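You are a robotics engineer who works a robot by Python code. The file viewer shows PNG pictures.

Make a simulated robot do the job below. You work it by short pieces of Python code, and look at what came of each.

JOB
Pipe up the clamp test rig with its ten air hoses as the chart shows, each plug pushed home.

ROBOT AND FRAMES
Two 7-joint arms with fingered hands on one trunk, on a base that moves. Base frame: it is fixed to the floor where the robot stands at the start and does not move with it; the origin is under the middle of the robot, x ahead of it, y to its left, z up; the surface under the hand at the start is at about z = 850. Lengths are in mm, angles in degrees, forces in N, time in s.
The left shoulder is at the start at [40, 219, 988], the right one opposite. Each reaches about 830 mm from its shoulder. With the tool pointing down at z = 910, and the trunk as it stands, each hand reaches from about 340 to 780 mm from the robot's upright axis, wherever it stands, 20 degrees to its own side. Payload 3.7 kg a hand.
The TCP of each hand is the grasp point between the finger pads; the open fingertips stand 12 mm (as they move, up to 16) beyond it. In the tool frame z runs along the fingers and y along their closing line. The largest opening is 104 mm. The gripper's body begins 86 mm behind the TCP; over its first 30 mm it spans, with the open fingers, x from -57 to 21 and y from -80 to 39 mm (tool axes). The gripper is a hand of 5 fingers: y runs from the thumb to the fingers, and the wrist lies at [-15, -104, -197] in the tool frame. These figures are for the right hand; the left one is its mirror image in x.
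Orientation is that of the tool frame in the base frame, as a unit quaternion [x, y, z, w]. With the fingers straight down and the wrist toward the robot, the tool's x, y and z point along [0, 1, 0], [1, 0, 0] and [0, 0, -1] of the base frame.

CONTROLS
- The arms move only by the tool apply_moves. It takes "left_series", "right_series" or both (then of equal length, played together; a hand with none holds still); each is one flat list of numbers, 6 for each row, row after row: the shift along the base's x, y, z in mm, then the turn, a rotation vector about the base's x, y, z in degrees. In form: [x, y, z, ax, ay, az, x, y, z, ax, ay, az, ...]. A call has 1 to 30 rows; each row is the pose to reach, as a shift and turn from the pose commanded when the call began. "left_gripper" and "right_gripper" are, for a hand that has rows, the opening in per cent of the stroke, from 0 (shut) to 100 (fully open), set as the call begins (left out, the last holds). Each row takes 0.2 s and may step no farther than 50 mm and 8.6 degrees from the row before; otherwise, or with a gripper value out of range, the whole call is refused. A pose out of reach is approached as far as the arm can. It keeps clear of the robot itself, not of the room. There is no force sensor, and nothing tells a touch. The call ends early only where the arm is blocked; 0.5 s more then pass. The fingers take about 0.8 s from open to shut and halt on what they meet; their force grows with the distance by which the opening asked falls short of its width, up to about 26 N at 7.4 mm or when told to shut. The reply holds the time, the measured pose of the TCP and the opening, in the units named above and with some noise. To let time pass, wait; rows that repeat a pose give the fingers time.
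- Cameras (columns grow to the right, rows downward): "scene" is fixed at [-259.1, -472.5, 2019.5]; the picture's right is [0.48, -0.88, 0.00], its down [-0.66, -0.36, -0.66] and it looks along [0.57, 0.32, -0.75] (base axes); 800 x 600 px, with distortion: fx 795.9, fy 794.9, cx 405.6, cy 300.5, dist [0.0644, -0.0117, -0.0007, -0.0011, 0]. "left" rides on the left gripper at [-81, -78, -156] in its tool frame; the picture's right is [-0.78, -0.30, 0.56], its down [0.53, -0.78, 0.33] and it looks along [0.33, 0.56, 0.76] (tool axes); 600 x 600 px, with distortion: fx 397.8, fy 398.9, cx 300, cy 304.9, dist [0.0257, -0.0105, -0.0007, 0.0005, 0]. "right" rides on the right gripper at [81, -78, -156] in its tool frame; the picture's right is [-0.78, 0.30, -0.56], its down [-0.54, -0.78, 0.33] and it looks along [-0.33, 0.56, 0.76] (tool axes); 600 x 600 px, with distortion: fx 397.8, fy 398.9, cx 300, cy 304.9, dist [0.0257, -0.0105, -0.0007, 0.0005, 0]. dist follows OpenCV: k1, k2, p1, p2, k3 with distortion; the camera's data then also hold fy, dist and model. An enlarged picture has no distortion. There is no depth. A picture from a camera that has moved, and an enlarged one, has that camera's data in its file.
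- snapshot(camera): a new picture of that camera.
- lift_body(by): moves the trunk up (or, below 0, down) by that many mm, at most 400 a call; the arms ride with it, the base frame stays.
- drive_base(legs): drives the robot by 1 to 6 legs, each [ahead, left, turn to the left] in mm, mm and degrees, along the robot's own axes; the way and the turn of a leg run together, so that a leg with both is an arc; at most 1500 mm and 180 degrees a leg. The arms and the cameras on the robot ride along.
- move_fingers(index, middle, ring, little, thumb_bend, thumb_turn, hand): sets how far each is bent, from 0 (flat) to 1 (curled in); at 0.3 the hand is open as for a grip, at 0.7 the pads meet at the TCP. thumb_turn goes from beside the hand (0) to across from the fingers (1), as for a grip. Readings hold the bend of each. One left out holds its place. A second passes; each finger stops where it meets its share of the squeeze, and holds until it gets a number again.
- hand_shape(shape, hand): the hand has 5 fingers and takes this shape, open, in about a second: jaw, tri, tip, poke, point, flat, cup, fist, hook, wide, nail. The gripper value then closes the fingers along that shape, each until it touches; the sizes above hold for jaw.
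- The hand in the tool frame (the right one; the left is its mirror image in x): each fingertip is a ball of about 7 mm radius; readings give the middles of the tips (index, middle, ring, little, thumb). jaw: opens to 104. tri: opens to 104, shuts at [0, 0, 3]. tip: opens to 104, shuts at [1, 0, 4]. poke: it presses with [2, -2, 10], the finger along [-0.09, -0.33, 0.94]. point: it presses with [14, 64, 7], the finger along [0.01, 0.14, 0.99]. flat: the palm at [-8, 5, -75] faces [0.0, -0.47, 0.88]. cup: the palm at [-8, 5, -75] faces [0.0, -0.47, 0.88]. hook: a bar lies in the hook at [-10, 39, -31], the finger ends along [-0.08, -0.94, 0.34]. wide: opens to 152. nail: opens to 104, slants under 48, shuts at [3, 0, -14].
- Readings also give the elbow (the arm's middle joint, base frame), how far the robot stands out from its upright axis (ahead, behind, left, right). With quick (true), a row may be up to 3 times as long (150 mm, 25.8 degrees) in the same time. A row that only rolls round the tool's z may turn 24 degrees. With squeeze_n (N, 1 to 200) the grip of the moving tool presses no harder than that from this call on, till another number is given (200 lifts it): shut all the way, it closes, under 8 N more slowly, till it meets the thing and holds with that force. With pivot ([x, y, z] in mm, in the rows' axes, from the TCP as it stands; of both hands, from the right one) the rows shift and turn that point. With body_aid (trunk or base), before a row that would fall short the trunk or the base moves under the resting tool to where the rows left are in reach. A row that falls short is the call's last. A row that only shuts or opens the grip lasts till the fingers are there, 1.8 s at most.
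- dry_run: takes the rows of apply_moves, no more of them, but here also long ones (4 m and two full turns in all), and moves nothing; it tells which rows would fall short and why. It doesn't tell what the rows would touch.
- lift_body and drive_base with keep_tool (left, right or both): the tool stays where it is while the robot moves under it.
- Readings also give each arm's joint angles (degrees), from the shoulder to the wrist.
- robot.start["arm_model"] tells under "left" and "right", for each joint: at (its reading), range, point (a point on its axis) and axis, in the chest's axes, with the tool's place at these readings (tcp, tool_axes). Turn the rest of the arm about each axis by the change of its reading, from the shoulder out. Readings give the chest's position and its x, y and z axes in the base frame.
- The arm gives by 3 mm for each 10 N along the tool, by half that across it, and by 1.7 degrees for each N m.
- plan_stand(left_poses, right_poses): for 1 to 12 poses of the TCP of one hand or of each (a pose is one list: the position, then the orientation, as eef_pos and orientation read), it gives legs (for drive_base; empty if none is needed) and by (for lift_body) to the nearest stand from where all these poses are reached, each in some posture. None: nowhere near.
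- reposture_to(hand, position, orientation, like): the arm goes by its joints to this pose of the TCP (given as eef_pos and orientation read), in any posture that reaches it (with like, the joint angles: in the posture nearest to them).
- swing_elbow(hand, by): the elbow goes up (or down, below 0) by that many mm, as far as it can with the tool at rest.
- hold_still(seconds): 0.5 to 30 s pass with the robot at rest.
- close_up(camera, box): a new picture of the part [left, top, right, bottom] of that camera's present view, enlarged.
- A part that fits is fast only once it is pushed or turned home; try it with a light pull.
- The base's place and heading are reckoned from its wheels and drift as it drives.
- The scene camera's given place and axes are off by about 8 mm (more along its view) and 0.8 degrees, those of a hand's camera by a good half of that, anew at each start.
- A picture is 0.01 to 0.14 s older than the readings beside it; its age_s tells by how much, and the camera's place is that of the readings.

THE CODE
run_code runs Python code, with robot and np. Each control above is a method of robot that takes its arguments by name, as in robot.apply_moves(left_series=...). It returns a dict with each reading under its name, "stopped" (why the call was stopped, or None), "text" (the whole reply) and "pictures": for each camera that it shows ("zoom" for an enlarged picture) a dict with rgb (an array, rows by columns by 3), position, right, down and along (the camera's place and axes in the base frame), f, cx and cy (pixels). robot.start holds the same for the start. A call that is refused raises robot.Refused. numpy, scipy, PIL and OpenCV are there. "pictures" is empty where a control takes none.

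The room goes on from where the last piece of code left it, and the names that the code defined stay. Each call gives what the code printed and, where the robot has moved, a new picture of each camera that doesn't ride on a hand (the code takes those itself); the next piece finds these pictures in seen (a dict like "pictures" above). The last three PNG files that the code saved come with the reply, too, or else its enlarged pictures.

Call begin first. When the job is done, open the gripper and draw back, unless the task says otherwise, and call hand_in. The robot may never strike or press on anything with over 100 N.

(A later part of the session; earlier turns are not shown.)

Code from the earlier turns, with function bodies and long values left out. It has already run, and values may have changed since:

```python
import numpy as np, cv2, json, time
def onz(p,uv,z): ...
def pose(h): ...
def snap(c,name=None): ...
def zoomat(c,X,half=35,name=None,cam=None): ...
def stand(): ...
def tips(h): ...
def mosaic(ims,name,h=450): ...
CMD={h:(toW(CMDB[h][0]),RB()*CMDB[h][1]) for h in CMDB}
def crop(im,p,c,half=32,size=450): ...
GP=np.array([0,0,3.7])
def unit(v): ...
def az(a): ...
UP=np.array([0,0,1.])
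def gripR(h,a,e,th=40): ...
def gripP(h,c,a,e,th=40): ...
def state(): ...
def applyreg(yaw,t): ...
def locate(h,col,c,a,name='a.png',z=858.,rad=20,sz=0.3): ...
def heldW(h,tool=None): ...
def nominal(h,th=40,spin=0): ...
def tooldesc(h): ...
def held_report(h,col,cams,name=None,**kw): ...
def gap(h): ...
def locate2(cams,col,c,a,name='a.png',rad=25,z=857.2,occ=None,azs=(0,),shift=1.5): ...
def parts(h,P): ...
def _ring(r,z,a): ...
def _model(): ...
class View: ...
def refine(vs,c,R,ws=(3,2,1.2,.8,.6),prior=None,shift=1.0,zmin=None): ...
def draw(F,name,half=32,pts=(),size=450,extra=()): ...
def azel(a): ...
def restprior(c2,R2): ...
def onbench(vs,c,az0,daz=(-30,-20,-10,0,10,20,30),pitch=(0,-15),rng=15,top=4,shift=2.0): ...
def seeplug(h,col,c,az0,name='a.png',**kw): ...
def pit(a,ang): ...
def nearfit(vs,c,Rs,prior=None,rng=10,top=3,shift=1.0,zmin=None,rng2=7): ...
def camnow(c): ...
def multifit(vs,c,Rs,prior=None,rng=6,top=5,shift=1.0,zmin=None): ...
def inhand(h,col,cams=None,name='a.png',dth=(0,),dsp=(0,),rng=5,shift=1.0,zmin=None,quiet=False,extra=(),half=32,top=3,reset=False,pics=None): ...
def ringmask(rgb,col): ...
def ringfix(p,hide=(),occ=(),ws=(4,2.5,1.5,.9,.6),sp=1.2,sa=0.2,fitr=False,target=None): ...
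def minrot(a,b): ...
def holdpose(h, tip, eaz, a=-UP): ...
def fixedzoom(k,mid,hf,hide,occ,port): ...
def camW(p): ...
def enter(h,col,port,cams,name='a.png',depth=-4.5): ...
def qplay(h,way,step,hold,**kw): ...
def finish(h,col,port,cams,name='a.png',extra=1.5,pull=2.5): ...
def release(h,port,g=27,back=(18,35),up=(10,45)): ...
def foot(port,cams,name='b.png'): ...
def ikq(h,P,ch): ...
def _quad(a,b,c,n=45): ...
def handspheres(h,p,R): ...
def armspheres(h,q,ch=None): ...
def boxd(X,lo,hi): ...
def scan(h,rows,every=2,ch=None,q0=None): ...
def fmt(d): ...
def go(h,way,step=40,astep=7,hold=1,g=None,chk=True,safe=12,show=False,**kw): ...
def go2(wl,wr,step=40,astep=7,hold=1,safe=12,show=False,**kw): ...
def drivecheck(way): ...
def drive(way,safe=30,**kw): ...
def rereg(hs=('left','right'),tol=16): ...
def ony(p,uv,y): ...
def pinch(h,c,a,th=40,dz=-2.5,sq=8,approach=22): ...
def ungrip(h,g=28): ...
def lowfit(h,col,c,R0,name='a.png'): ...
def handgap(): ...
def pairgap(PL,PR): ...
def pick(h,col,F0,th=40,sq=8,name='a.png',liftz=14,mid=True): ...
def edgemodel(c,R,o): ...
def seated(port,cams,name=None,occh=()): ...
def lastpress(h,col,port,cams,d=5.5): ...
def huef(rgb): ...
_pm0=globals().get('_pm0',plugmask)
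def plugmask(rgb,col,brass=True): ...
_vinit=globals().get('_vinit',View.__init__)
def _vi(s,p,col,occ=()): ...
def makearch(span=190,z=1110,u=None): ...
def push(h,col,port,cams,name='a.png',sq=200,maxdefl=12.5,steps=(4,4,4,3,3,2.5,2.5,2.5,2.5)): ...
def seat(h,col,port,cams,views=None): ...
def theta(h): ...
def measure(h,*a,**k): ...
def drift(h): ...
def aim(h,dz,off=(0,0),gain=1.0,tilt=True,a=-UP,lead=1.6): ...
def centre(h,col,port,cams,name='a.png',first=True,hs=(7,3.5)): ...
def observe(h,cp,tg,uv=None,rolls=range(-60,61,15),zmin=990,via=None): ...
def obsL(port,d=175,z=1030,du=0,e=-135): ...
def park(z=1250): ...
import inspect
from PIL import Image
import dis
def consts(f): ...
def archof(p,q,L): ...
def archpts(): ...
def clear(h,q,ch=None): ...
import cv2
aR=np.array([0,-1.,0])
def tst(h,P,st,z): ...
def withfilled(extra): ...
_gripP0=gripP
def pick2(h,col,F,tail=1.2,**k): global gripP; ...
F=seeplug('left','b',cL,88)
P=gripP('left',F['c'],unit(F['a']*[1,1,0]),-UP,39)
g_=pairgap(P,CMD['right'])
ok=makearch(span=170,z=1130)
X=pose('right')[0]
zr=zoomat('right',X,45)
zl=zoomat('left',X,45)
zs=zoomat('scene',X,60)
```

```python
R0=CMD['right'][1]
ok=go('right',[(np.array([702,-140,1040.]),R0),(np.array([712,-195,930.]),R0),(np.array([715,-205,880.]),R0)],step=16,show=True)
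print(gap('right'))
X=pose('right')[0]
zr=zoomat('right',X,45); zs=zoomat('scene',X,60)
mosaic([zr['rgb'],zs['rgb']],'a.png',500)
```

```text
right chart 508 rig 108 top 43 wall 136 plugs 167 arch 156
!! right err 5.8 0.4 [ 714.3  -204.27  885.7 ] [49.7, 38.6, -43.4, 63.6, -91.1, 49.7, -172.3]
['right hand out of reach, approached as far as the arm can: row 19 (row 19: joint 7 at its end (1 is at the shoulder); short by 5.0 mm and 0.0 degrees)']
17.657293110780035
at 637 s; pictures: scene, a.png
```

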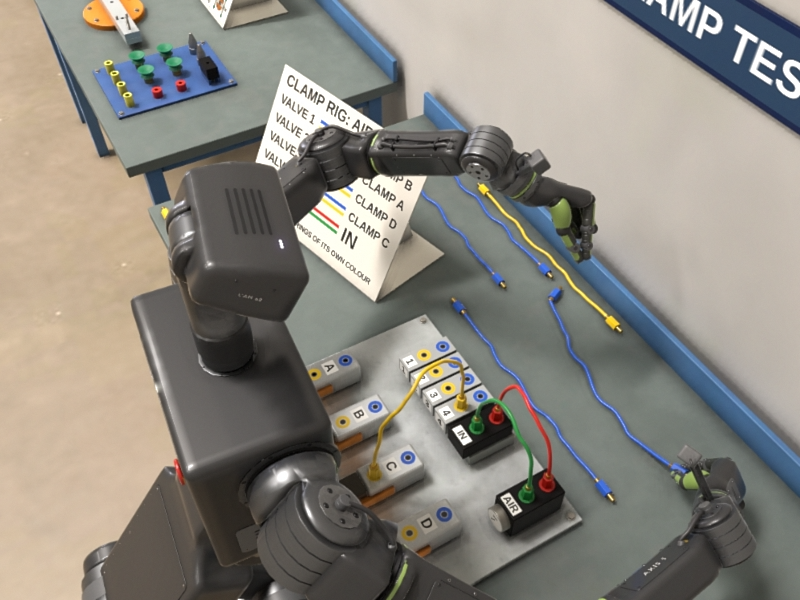

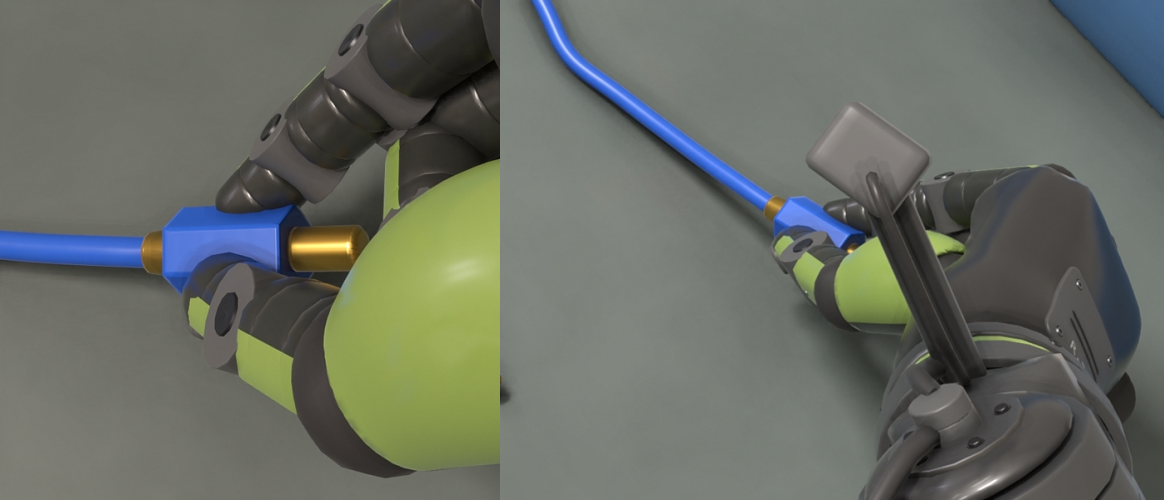

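```python
p=pose('right')[0]
R1=gripR('right',aR,-UP,115)
print(tst('right',(np.array([715,-205,868.]),R1),stand(),1195))
go('right',[(np.array([715,-205,868.]),R1)],step=5,astep=4,hold=2)
print(gap('right'),pose('right')[0])
ungrip('right',28)
go('right',[(np.array([715,-205,920.]),R1),gripP('right',np.array([715,-205,960.]),aR,-UP,80),gripP('right',np.array([715,-205,932.]),az(-95),-UP,40)],step=25,hold=2,show=True)
ungrip('left',28)
snap('right','b.png'); snap('left','c.png')
```

```text
[  66   44  -78   69  -92   36 -160] e0 m12 el[ 333 -376 1101] chart 580 rig 107 top 48 wall 135 plugs 147 arch 129
17.657293110780035 [ 715.44 -204.72  870.9 ]
right chart 393 rig 108 top 65 wall 131 plugs 114 arch 45
at 649 s; pictures: scene, b.png, c.png
```

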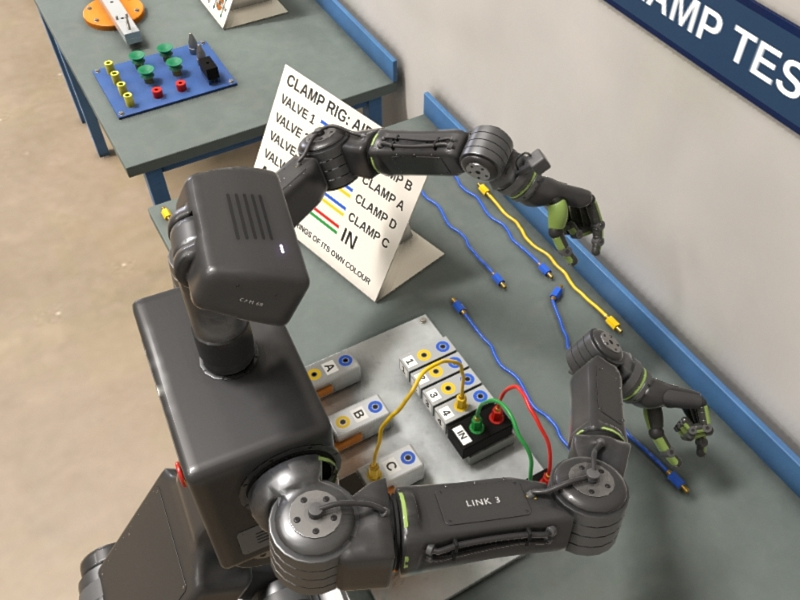

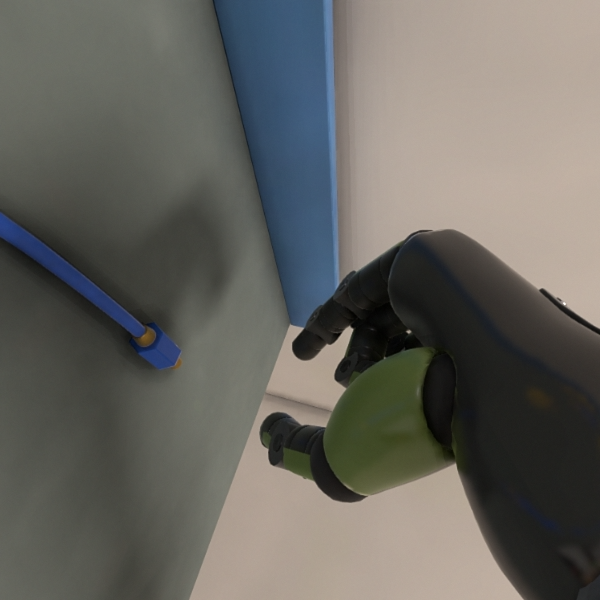

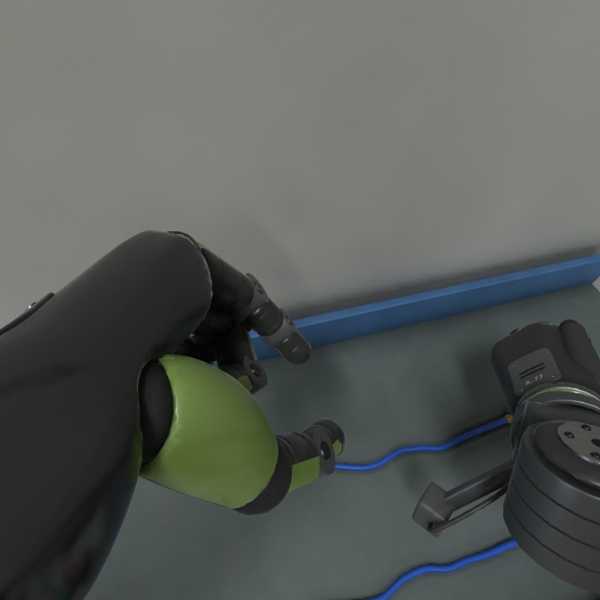

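```python
zs=zoomat('scene',np.array([780,205,860.]),60,'b.png')
p=snap('right'); c=onz(p,(158,347),857.2); print(c)
F=seeplug('right','b',c,-95)
```

```text
[ 715.71 -208.48  857.2 ]
plug [ 714.96 -206.11  857.62] az,el [-86.61   0.88] spin 3 inl 101 [112] sh []
   rel GP [  0.38   0.3  -74.53] meas-cmd [-0.4  -1.4   0.13]
at 649 s; pictures: b.png, a.png
```

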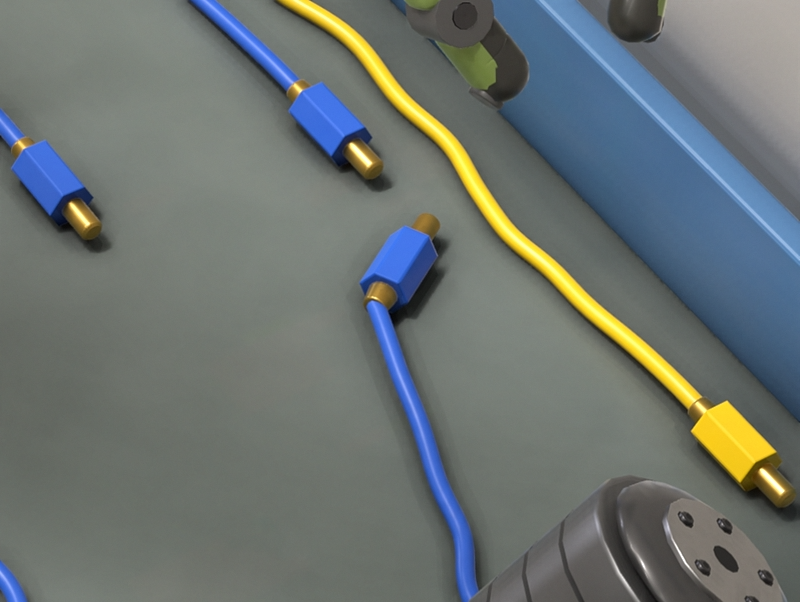

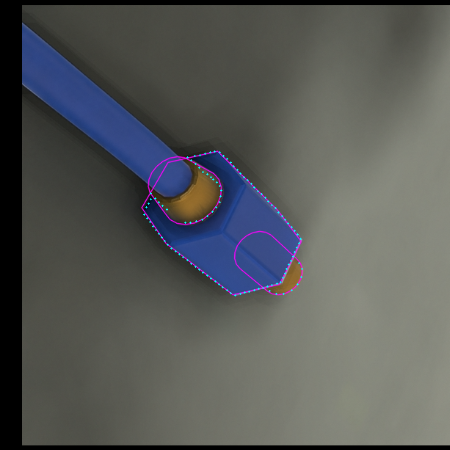

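```python
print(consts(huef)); 
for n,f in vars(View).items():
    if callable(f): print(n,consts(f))
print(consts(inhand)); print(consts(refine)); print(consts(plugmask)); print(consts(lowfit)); print(GP)
dis.dis(huef)
```

```text
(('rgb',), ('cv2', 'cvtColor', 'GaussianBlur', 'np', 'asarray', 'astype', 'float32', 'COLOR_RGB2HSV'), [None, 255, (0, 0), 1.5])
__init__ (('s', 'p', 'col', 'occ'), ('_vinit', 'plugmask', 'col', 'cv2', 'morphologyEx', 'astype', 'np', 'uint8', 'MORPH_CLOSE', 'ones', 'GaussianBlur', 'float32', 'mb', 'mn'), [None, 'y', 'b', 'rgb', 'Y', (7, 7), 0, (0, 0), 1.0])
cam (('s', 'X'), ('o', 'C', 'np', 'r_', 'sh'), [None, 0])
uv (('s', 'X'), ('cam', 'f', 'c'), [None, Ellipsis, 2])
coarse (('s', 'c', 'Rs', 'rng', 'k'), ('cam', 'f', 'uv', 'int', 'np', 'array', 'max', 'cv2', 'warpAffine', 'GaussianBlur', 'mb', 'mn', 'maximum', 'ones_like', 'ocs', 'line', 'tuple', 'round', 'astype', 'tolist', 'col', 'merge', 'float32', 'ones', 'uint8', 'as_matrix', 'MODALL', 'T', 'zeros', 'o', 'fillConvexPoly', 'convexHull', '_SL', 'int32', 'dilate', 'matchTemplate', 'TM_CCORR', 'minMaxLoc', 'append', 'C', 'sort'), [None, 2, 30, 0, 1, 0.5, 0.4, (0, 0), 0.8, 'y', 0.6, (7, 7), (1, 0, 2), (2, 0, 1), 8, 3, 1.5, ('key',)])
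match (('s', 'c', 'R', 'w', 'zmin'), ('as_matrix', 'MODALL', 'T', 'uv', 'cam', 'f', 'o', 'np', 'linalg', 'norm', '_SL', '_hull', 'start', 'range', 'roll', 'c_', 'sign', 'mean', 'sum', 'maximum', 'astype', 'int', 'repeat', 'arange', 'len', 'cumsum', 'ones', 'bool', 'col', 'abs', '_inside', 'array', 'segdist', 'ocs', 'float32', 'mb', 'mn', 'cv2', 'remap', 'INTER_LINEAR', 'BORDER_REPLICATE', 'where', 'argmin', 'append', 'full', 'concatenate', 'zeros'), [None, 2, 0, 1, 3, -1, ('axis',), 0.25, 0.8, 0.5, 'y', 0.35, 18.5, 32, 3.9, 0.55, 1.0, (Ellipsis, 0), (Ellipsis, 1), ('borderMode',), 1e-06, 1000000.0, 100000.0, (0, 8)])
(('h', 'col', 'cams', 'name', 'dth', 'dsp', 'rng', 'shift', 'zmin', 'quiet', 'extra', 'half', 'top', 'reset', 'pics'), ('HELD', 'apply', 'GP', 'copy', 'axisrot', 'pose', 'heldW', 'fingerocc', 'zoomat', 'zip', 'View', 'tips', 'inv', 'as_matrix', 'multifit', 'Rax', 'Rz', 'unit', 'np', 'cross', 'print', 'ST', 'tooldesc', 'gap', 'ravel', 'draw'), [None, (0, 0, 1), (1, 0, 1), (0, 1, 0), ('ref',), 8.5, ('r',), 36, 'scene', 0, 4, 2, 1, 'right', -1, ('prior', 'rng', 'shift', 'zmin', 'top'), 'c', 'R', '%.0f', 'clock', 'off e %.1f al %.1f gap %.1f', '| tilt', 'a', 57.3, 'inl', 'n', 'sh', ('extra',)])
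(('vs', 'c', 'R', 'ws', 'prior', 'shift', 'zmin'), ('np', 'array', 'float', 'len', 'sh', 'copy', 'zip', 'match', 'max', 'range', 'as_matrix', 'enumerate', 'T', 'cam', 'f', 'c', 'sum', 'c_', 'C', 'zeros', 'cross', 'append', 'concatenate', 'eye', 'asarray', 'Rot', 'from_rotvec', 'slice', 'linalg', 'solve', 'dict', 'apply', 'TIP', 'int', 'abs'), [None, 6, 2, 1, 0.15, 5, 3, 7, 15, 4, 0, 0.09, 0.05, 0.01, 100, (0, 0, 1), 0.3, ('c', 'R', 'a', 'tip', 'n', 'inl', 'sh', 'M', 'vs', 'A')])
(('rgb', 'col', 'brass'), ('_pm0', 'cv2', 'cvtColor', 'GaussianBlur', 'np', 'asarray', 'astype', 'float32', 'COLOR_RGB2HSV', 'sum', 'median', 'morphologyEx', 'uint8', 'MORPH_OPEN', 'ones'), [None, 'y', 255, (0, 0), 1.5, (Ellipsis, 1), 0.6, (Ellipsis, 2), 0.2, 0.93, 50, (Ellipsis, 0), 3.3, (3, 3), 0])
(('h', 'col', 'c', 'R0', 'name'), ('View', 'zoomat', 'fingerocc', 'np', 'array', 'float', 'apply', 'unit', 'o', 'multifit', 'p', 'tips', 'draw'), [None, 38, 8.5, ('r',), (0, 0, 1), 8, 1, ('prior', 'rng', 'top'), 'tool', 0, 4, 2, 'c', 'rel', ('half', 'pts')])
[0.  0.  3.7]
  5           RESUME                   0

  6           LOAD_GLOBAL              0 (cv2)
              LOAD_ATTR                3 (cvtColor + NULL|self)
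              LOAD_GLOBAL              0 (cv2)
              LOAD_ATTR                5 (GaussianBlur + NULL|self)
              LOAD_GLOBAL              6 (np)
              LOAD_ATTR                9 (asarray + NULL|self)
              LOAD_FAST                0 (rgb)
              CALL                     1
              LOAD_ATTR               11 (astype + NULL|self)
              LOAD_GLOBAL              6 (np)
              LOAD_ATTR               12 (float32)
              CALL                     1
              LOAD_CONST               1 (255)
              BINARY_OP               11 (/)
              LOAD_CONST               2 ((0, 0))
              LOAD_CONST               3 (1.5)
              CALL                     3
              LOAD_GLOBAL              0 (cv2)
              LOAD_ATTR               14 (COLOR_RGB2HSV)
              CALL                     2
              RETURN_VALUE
at 649 s; pictures: none, as the robot has not moved
```

```python
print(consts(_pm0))
a_=np.array(Image.open('/tmp/b.png').convert('RGB')) if False else zs['rgb']
H=huef(zs['rgb']); print(zs['rgb'].shape)
for nm,(x,y) in dict(plug=(405,255),plug2=(330,125),rail=(700,250),railtop=(720,190),table=(200,400)).items(): print(nm,H[y,x].round(2))
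ok=pick2('right','b',F,tail=0.5)
z=zoomat('right',pose('right')[0],38); H=huef(z['rgb']); m=plugmask(z['rgb'],'b')
m=m[0] if isinstance(m,tuple) else m
print(z['rgb'].shape,m.shape,m.dtype)
hh=np.clip((H[...,0]-195)*6,0,255).astype(np.uint8); ss=(H[...,1]*255).astype(np.uint8)
mosaic([z['rgb'],np.dstack([hh]*3),np.dstack([ss]*3),np.dstack([(m>0).astype(np.uint8)*255]*3)],'b.png',420)
```

```text
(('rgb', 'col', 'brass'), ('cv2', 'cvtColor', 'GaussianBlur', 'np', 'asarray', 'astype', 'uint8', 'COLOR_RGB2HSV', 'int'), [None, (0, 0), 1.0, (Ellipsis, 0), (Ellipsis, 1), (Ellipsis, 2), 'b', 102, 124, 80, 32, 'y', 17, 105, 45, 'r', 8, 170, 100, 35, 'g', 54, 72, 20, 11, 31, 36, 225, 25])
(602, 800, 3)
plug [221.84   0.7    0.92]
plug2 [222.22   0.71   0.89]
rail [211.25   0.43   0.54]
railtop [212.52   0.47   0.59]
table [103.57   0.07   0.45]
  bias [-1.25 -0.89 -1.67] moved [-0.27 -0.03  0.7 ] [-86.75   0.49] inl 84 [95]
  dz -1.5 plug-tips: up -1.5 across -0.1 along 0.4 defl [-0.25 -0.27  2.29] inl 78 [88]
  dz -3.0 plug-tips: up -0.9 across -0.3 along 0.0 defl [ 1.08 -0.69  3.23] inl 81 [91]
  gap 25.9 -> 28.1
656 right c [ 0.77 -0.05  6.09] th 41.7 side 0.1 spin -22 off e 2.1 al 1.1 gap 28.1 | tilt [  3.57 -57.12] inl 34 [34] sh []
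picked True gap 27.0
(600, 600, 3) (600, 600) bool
at 658 s; pictures: scene, a.png, b.png
```

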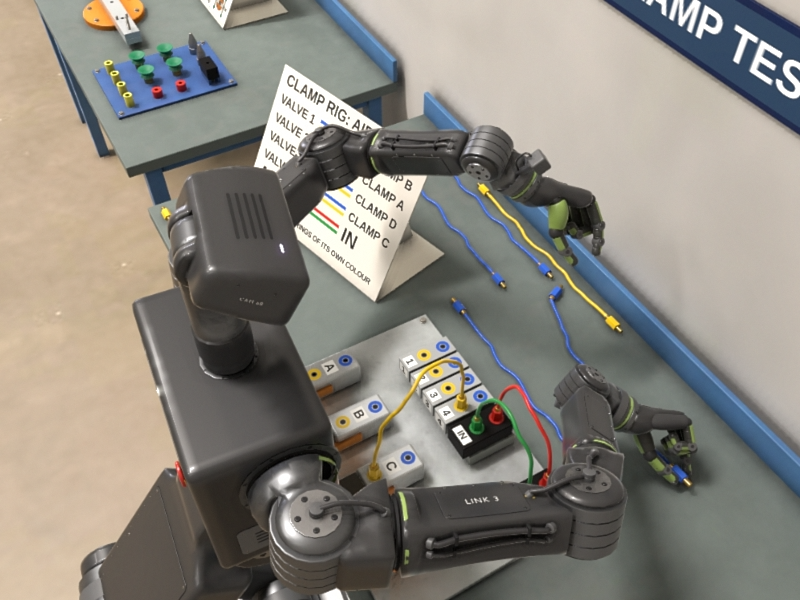

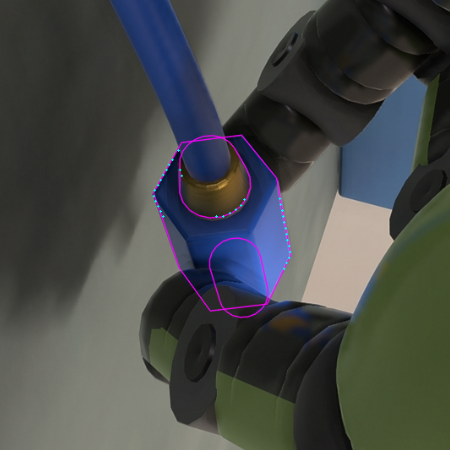

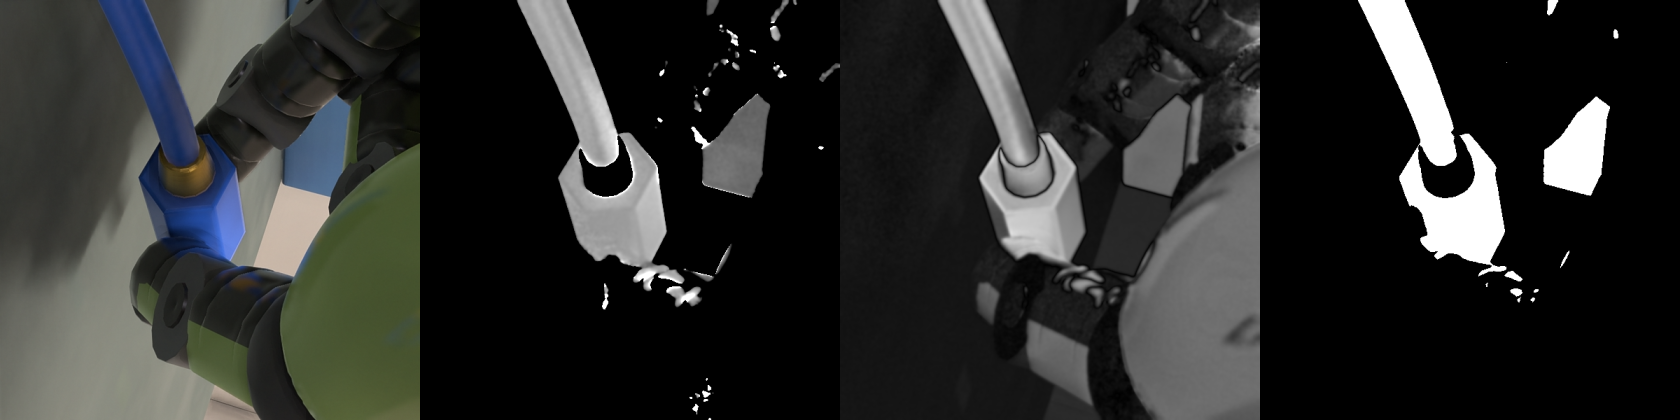

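```python
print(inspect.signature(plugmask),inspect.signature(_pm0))
_pm1=plugmask
def plugmask(rgb,col,brass=False):
    if col!='b': return _pm1(rgb,col,brass)
    H=huef(rgb); m=(H[...,0]>217)&(H[...,0]<246)&(H[...,1]>0.25)&(H[...,2]>0.08)
    m=cv2.morphologyEx(m.astype(np.uint8),cv2.MORPH_OPEN,np.ones((3,3),np.uint8))>0
    return (m|_pm0(rgb,'Y',True)) if brass else m
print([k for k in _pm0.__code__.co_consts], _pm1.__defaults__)
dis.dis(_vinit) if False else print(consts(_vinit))
inhand('right','b',dth=(-4,0,4),dsp=(-10,0,10),name='a.png')
```

```text
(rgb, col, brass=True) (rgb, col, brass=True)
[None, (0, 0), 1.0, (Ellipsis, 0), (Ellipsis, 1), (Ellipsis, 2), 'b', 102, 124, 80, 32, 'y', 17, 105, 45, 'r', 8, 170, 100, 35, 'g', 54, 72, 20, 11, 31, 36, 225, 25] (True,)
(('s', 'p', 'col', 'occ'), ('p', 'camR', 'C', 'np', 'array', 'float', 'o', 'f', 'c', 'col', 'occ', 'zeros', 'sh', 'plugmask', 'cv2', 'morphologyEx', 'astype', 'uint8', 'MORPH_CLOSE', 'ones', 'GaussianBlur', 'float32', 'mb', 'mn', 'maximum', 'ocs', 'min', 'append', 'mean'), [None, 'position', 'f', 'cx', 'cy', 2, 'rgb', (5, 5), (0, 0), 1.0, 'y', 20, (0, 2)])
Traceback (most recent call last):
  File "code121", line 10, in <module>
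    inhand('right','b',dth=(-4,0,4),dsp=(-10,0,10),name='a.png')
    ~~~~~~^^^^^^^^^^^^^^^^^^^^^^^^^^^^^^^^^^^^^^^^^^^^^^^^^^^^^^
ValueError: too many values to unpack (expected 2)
at 658 s; pictures: 1329_zoom.png
```

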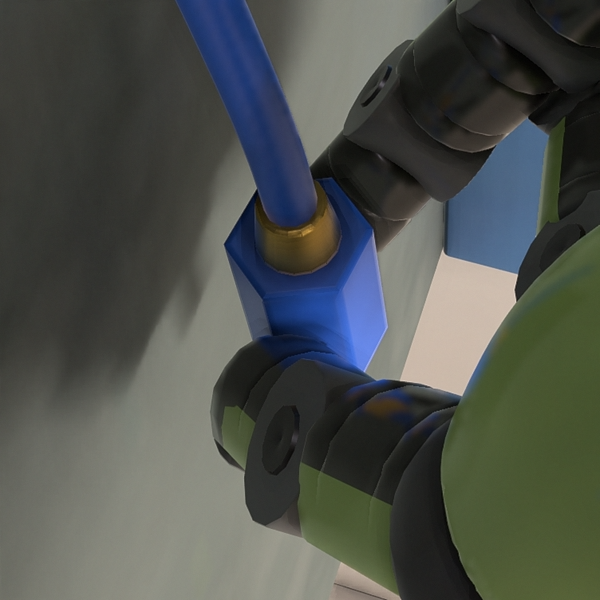

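```python
def plugmask(rgb,col,brass=True):
    r=_pm1(rgb,col,brass)
    if col!='b': return r
    H=huef(rgb); m=(H[...,0]>217)&(H[...,0]<246)&(H[...,1]>0.25)&(H[...,2]>0.08)
    m=cv2.morphologyEx(m.astype(np.uint8),cv2.MORPH_OPEN,np.ones((3,3),np.uint8))>0
    return (m,r[1])
inhand('right','b',dth=(-4,0,4),dsp=(-10,0,10),name='a.png')
print(tips('right')[[0,4]])
P0=CMD['right']
qplay('right',[(P0[0]-[0,0,11],None),(P0[0]-[0,0,15],None)],4,3)
print('defl',pose('right')[0]-CMD['right'][0],gap('right'),tips('right')[[0,4]])
inhand('right','b',dth=(-4,0,4),dsp=(-10,0,10),name='b.png')
qplay('right',[(P0[0],None)],4,2)
inhand('right','b',dth=(-4,0,4),dsp=(-10,0,10),name='c.png')
print(tips('right')[[0,4]])
```

```text
658 right c [0.72 0.46 6.09] th 42.5 side -2.0 spin -21 off e 2.2 al 0.8 gap 27.0 | tilt [  1.41 -57.18] inl 41 [43] sh []
[[ -0.1  14.    4.9]
 [ -0.6 -12.9   3.1]]
defl [0.61 0.07 1.3 ] 26.737426951746876 [[ -0.8  13.8   4.5]
 [ -0.6 -12.9   3.1]]
659 right c [1.31 0.15 4.54] th 39.9 side -1.2 spin -18 off e 2.0 al -0.7 gap 26.7 | tilt [  2.22 -57.25] inl 28 [31] sh []
661 right c [1.61 1.07 5.34] th 42.3 side -2.2 spin -21 off e 2.7 al -0.4 gap 26.7 | tilt [  1.23 -57.19] inl 42 [45] sh []
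[[ -0.8  13.8   4.5]
 [ -0.6 -12.9   3.1]]
at 661 s; pictures: scene, a.png, b.png, c.png
```

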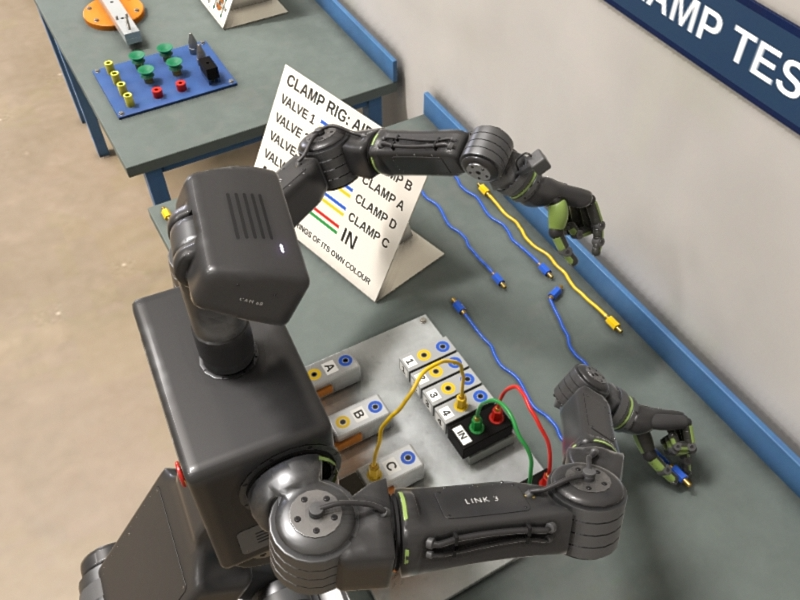

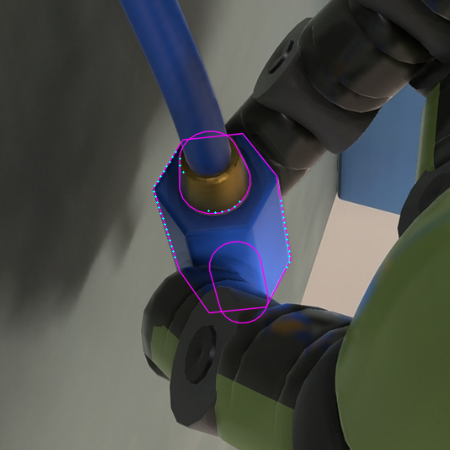

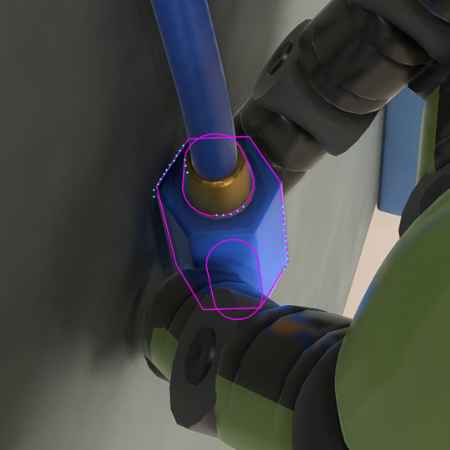

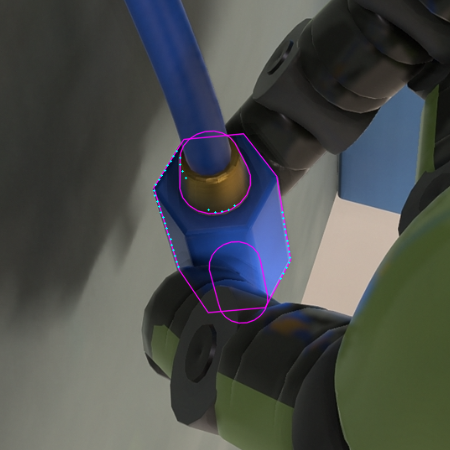

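```python
qplay('right',[(P0[0]-[0,0,11],None),(P0[0]-[0,0,15],None)],4,1)
qplay('right',[(None,None)],3,2,right_gripper=0,squeeze_n=5)
for dz in (17,19):
    qplay('right',[(P0[0]-[0,0,dz],None)],2,3)
    print('defl',pose('right')[0]-CMD['right'][0],'z',pose('right')[0][2],gap('right'),tips('right')[[0,4]].ravel())
    inhand('right','b',dth=(-4,0,4),dsp=(-10,0,10),name='b.png')
qplay('right',[(None,None)],3,2,right_gripper=0,squeeze_n=10)
qplay('right',[(P0[0],None)],4,2)
inhand('right','b',dth=(-4,0,4),dsp=(-10,0,10),name='c.png')
print(tips('right')[[0,4]])
```

```text
defl [0.23 0.65 1.8 ] z 860.0000000000005 27.13116289435453 [ -0.4  13.8   4.4  -0.4 -13.3   3.1]
664 right c [1.82 1.66 1.95] th 38.8 side -0.8 spin -21 off e 0.6 al -2.8 gap 27.1 | tilt [  2.52 -57.24] inl 36 [42] sh []
defl [0.14 0.6  2.9 ] z 859.1000000000005 27.64199703349959 [  0.2  14.3   4.5  -0.4 -13.3   3.1]
665 right c [1.42 0.97 0.52] th 38.7 side -1.1 spin -21 off e -0.9 al -3.5 gap 27.6 | tilt [  2.08 -57.26] inl 41 [44] sh []
667 right c [1.07 0.22 3.76] th 41.1 side -2.1 spin -13 off e 0.6 al -0.4 gap 26.8 | tilt [  1.33 -57.24] inl 38 [41] sh []
[[  0.   13.2   3.9]
 [  0.8 -13.6   3.4]]
at 667 s; pictures: scene, b.png, c.png
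```

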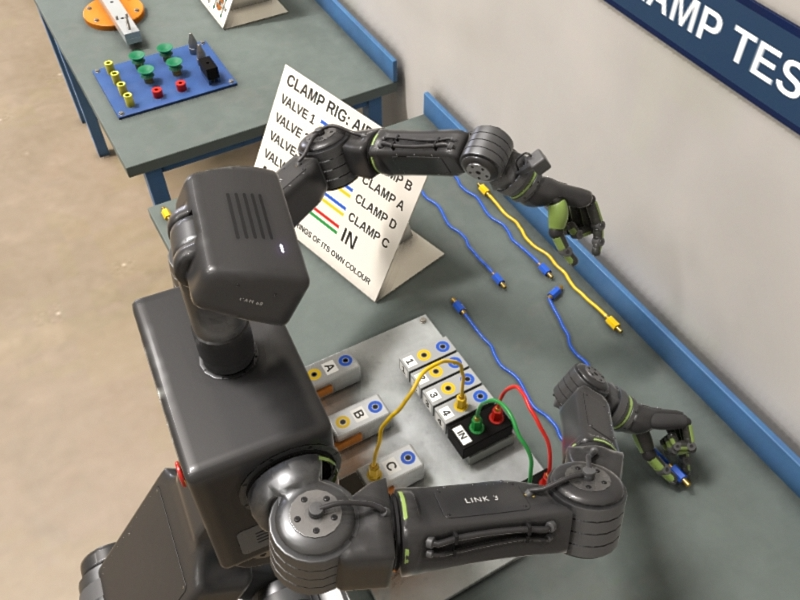

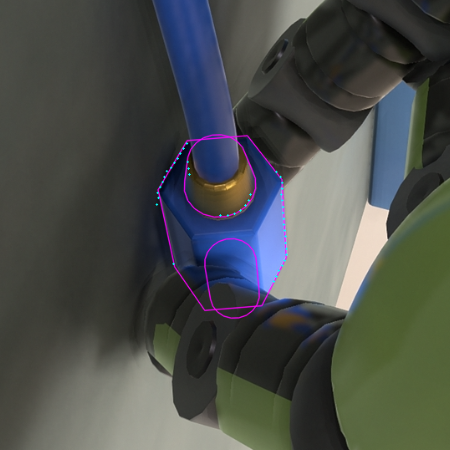

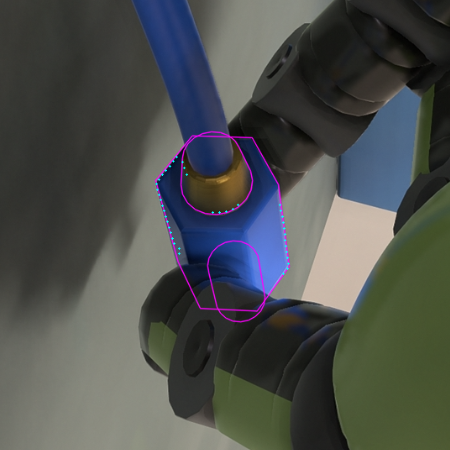

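```python
inhand('right','b',['right','scene'],dth=(-4,0,4),dsp=(-20,-10,0,10),name='a.png',shift=3)
X=heldW('right')[0]
mosaic([zoomat('right',X,20)['rgb'],crop(zoomat('scene',X,30)['rgb'],zoomat('scene',X,30),X,25,600)],'b.png',600)
```

```text
667 right c [ 0.87 -0.04  3.83] th 41.9 side -3.7 spin -12 off e 0.5 al -0.2 gap 26.8 | tilt [ -0.22 -57.22] inl 94 [40, 83] sh [2.61 4.72]
at 667 s; pictures: a.png, b.png
```

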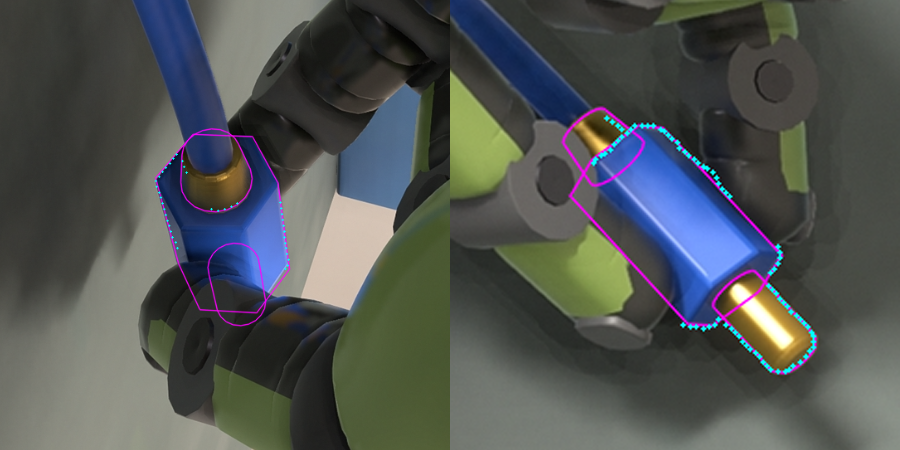

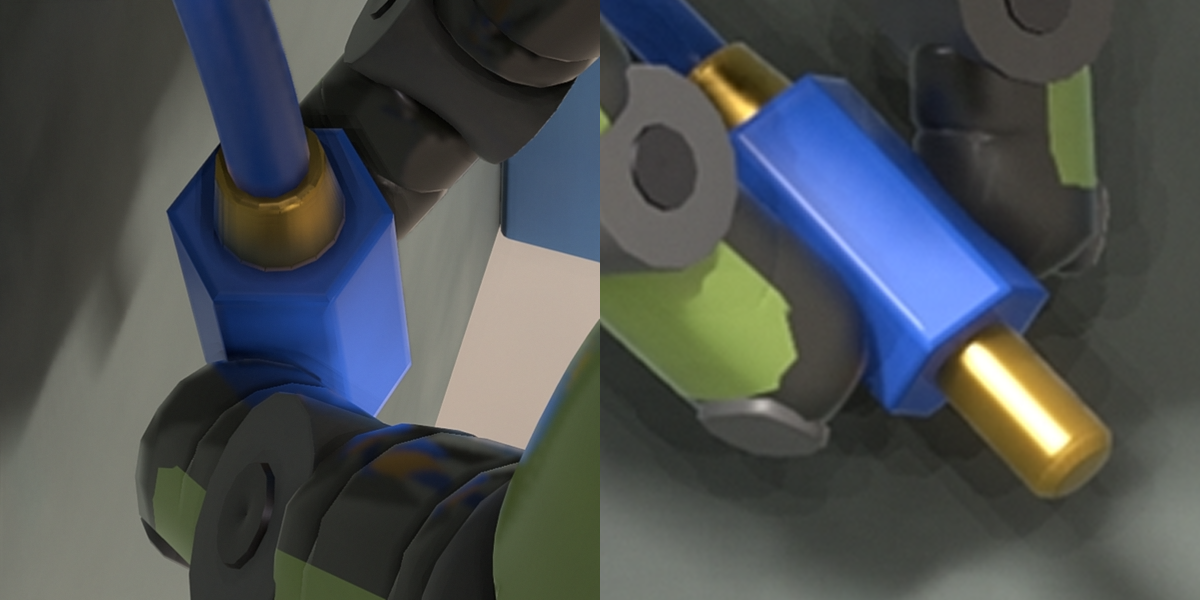

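```python
qplay('right',[(None,None)],3,1,right_gripper=0,squeeze_n=13)
a,e=pit(az(-97),10); PR=gripP('right',np.array([700,-250,884.]),a,e,40)
go('right',[PR],step=8,astep=3,show=True)
inhand('right','b',['right','scene'],dth=(-4,0,4),dsp=(-20,-10,0,10),name='a.png',shift=3)
zs=zoomat('scene',np.array([770,160,860.]),70,'b.png')
```

```text
right chart 404 rig 74 top 47 wall 138 plugs 67 arch 12
670 right c [2.62 1.2  1.26] th 43.3 side -1.1 spin -11 off e 0.5 al -3.4 gap 25.8 | tilt [ -8.11 -56.35] inl 104 [44, 71] sh [2.41 2.49]
at 671 s; pictures: scene, a.png, b.png
```

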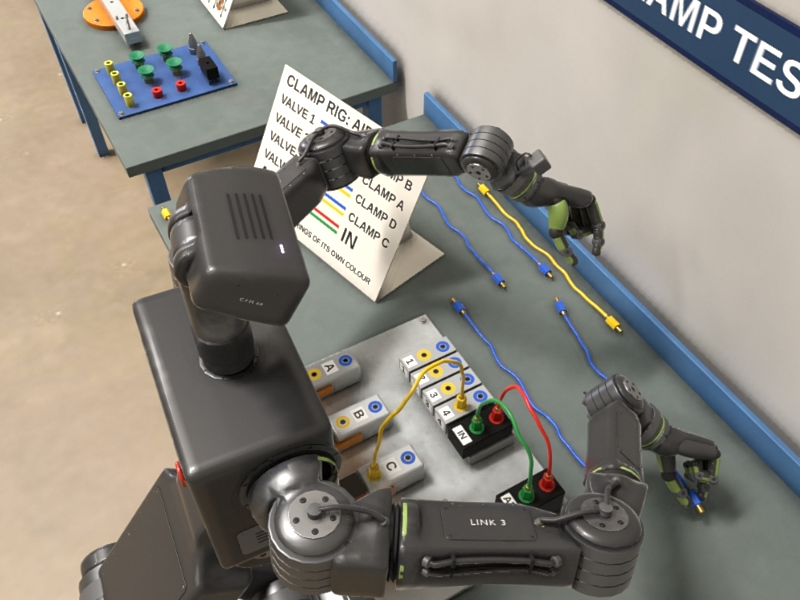

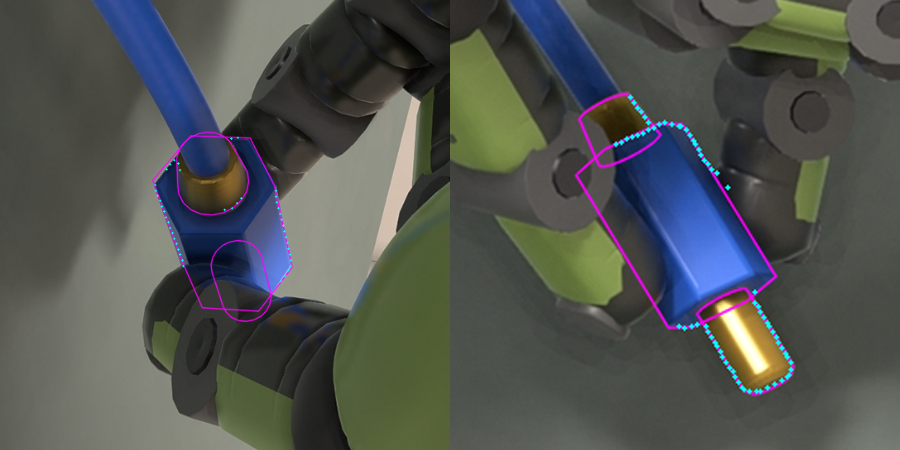

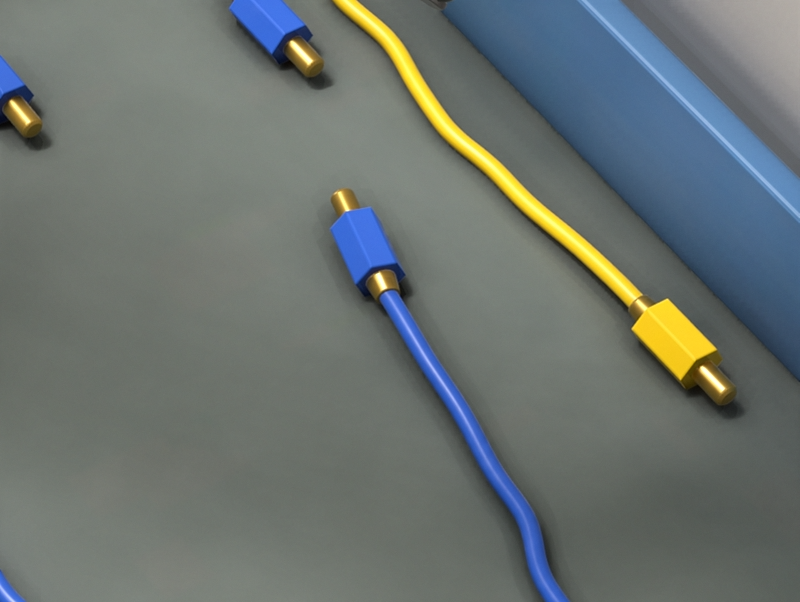

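```python
cL=onz(zs,(367,247),857.2); tp=onz(zs,(342,195),857.2); print(cL,azel(tp-cL))
aLp=az(azel(tp-cL)[0])
way=[gripP('left',cL+[-30,-30,220],aLp,-UP,80),gripP('left',cL+[0,0,150],aLp,-UP,55),gripP('left',cL+[0,0,75],aLp,-UP,40)]
print([round(pairgap(w,CMD['right'])) for w in way])
print(tst('left',gripP('left',cL,aLp,-UP,39),stand(),1195))
if min(pairgap(w,CMD['right']) for w in way)>25:
    go('left',way,g=28,show=True,hold=2)
    F=seeplug('left','b',cL,azel(aLp)[0])
```

```text
[776.51 185.39 857.2 ] [73.8  0. ]
[188, 105, 58]
[ 68  10 -90  59  12 -79  37] e0 m33 el[ 464  298 1075] chart 90 rig 58 top 26 wall 86 plugs 89 arch 88
left chart 103 rig 71 top 104 wall 82 plugs 112 arch 106
plug [777.69 182.15 857.56] az,el [73.12  0.76] spin -1 inl 97 [115] sh []
   rel GP [  1.31  -4.85 -74.65] meas-cmd [-0.12  1.6   0.  ]
at 676 s; pictures: scene, a.png
```

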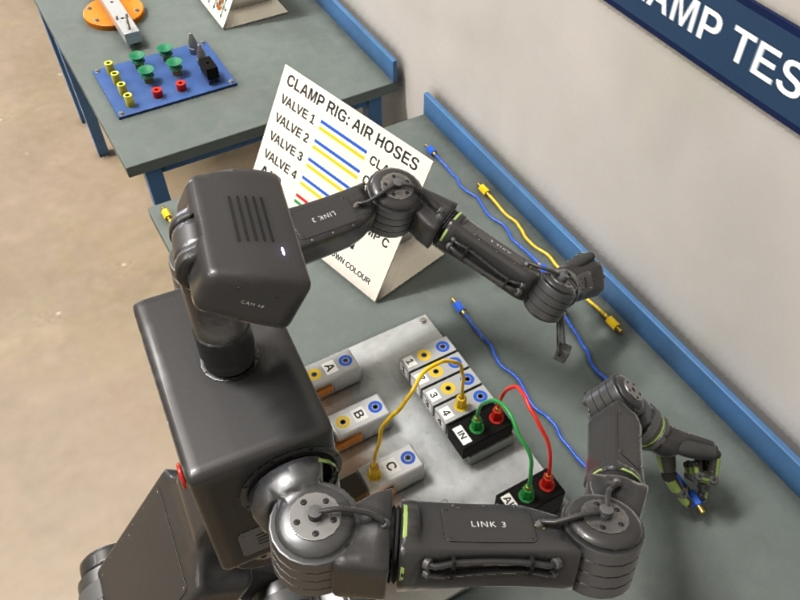

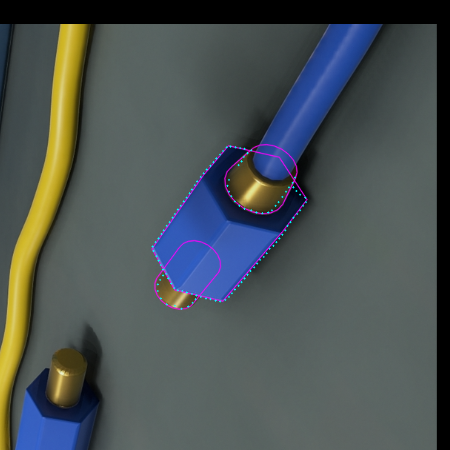

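```python
def offe(h):
    c,Q=heldW(h); p,R=pose(h); T=tips(h); m=p+R.apply((T[0]+T[4])/2); a=Q.apply([0,0,1]); z=R.apply([0,0,1]); e=unit(z-a*(z@a)); return float((c-m)@e), float((c-m)@a)
def reseat(h,col,name='a.png'):
    P0=CMD[h]; kw={h+'_gripper':0}
    b=pose(h)[0][2]-P0[0][2]
    qplay(h,[(P0[0]-[0,0,10],None),(P0[0]-[0,0,14],None)],4,1)
    qplay(h,[(None,None)],3,2,squeeze_n=5,**kw)
    for dz in (16,17.5,19,20.5):
        qplay(h,[(P0[0]-[0,0,dz],None)],2,3); d=pose(h)[0][2]-CMD[h][0][2]; print('  reseat',dz,'defl %.1f z %.1f gap %.1f'%(d,pose(h)[0][2],gap(h)))
        if d>2.7: break
    qplay(h,[(None,None)],3,2,squeeze_n=10,**kw)
    qplay(h,[(P0[0],None)],4,2)
    inhand(h,col,dth=(-4,0,4),dsp=(-10,0,10),name=name)
def pick3(h,col,F,tail=0.5,lim=1.2):
    global gripP
    gripP=lambda h_,c,a,e,th=40:_gripP0(h_,np.array(c,float)-tail*unit(np.array(a,float)),a,e,th)
    try: r=pick(h,col,F,th=39)
    finally: gripP=_gripP0
    if not r or gap(h)<21: print('NOT PICKED'); return False
    print('  offe',offe(h))
    if offe(h)[0]>lim: reseat(h,col,'b.png'); print('  offe',offe(h))
    qplay(h,[(None,None)],3,1,**{h+'_gripper':0,'squeeze_n':12}); print('gap %.1f'%gap(h)); return gap(h)>21
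pick3('left','b',F); print(gap('right'))
```

```text
bias [-0.47  0.16 -0.42] moved [ 0.74 -1.24 -0.4 ] [72.99  0.5 ] inl 86 [95]
  dz -1.5 plug-tips: up -0.9 across 1.0 along -0.2 defl [-0.57 -0.2   1.26] inl 76 [91]
  dz -3.0 plug-tips: up -1.7 across 1.8 along -0.5 defl [ 0.55 -0.06  3.3 ] inl 87 [94]
  gap 25.4 -> 26.6
688 left c [-2.26  1.61  2.96] th 40.5 side -5.0 spin 21 off e 0.4 al -2.3 gap 26.6 | tilt [11.87 56.04] inl 37 [49] sh []
  offe (0.4968428268210588, -2.2619461982410067)
gap 26.6
26.29904941247877
at 690 s; pictures: scene, a.png
```

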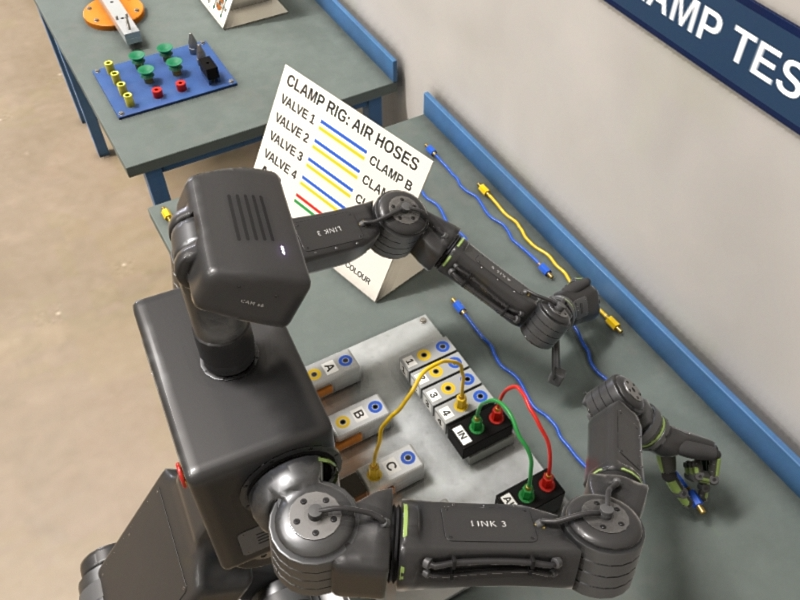

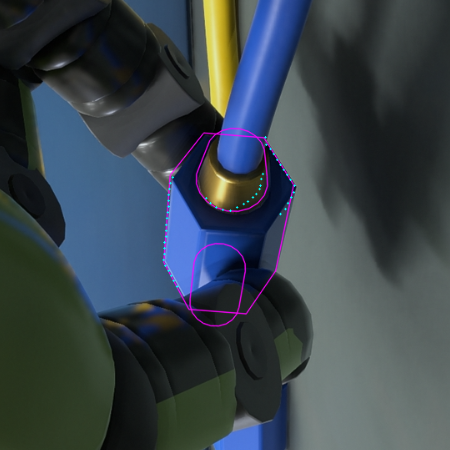

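```python
def archway(span=180,z=1120,u=None):
    cl,Ql=heldW('left',CMD['left']); cr,Qr=heldW('right',CMD['right']); m=(cl+cr)/2; d=unit((cl-cr)*[1,1,0]); L=np.linalg.norm((cl-cr)[:2])
    if u is None: u=m[0]-50
    W=[]
    for f,ang,zz,k in ((0.06,20,900,0.1),(0.2,38,930,0.3),(0.4,55,975,0.5),(0.7,74,1040,0.8),(1,90,z,1)):
        s=L+(span-L)*f; dd=unit(d*(1-k)+np.array([0,1,0])*k); mm=np.array([m[0]+(u-m[0])*k,m[1],zz]); w=[]
        for h,sg in (('left',1),('right',-1)):
            a,e=pit(sg*dd,ang); w.append(gripP(h,mm+sg*dd*s/2,a,e,39))
        W.append(w)
    print([round(pairgap(a,b)) for a,b in W]); return W
def stage(W,col,idx,pics=True):
    g0=(gap('left'),gap('right')); ims=[]
    for i in idx:
        ok=go2([W[i][0]],[W[i][1]],step=16,astep=5,hold=1)
        g=(gap('left'),gap('right')); print(i,ok,np.round(g,1))
        if pics:
            m=(pose('left')[0]+pose('right')[0])/2+[0,0,50]; ims.append(zoomat('scene',m,230)['rgb'])
        if not ok or g[0]<g0[0]-2 or g[1]<g0[1]-2: print('STOP'); break
    if ims: mosaic(ims,'c.png',500)
    return ok and min(g)>21
W=archway()
stage(W,'b',[0,1])
inhand('left','b',dth=(-8,0,8),dsp=(-10,0,10),name='a.png')
inhand('right','b',dth=(-8,0,8),dsp=(-10,0,10),name='b.png')
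```

```text
[55, 98, 144, 189, 169]
0 True [27.1 25.1]
1 True [27.  25.1]
695 left c [-1.11  1.79  2.33] th 45.4 side -4.9 spin 13 off e -1.2 al -1.5 gap 27.0 | tilt [ 1.21 48.82] inl 46 [50] sh []
695 right c [1.17 1.02 1.53] th 44.5 side -2.2 spin -12 off e -0.8 al -1.5 gap 25.1 | tilt [ -8.26 -47.53] inl 37 [41] sh []
at 695 s; pictures: scene, c.png, a.png, b.png
```

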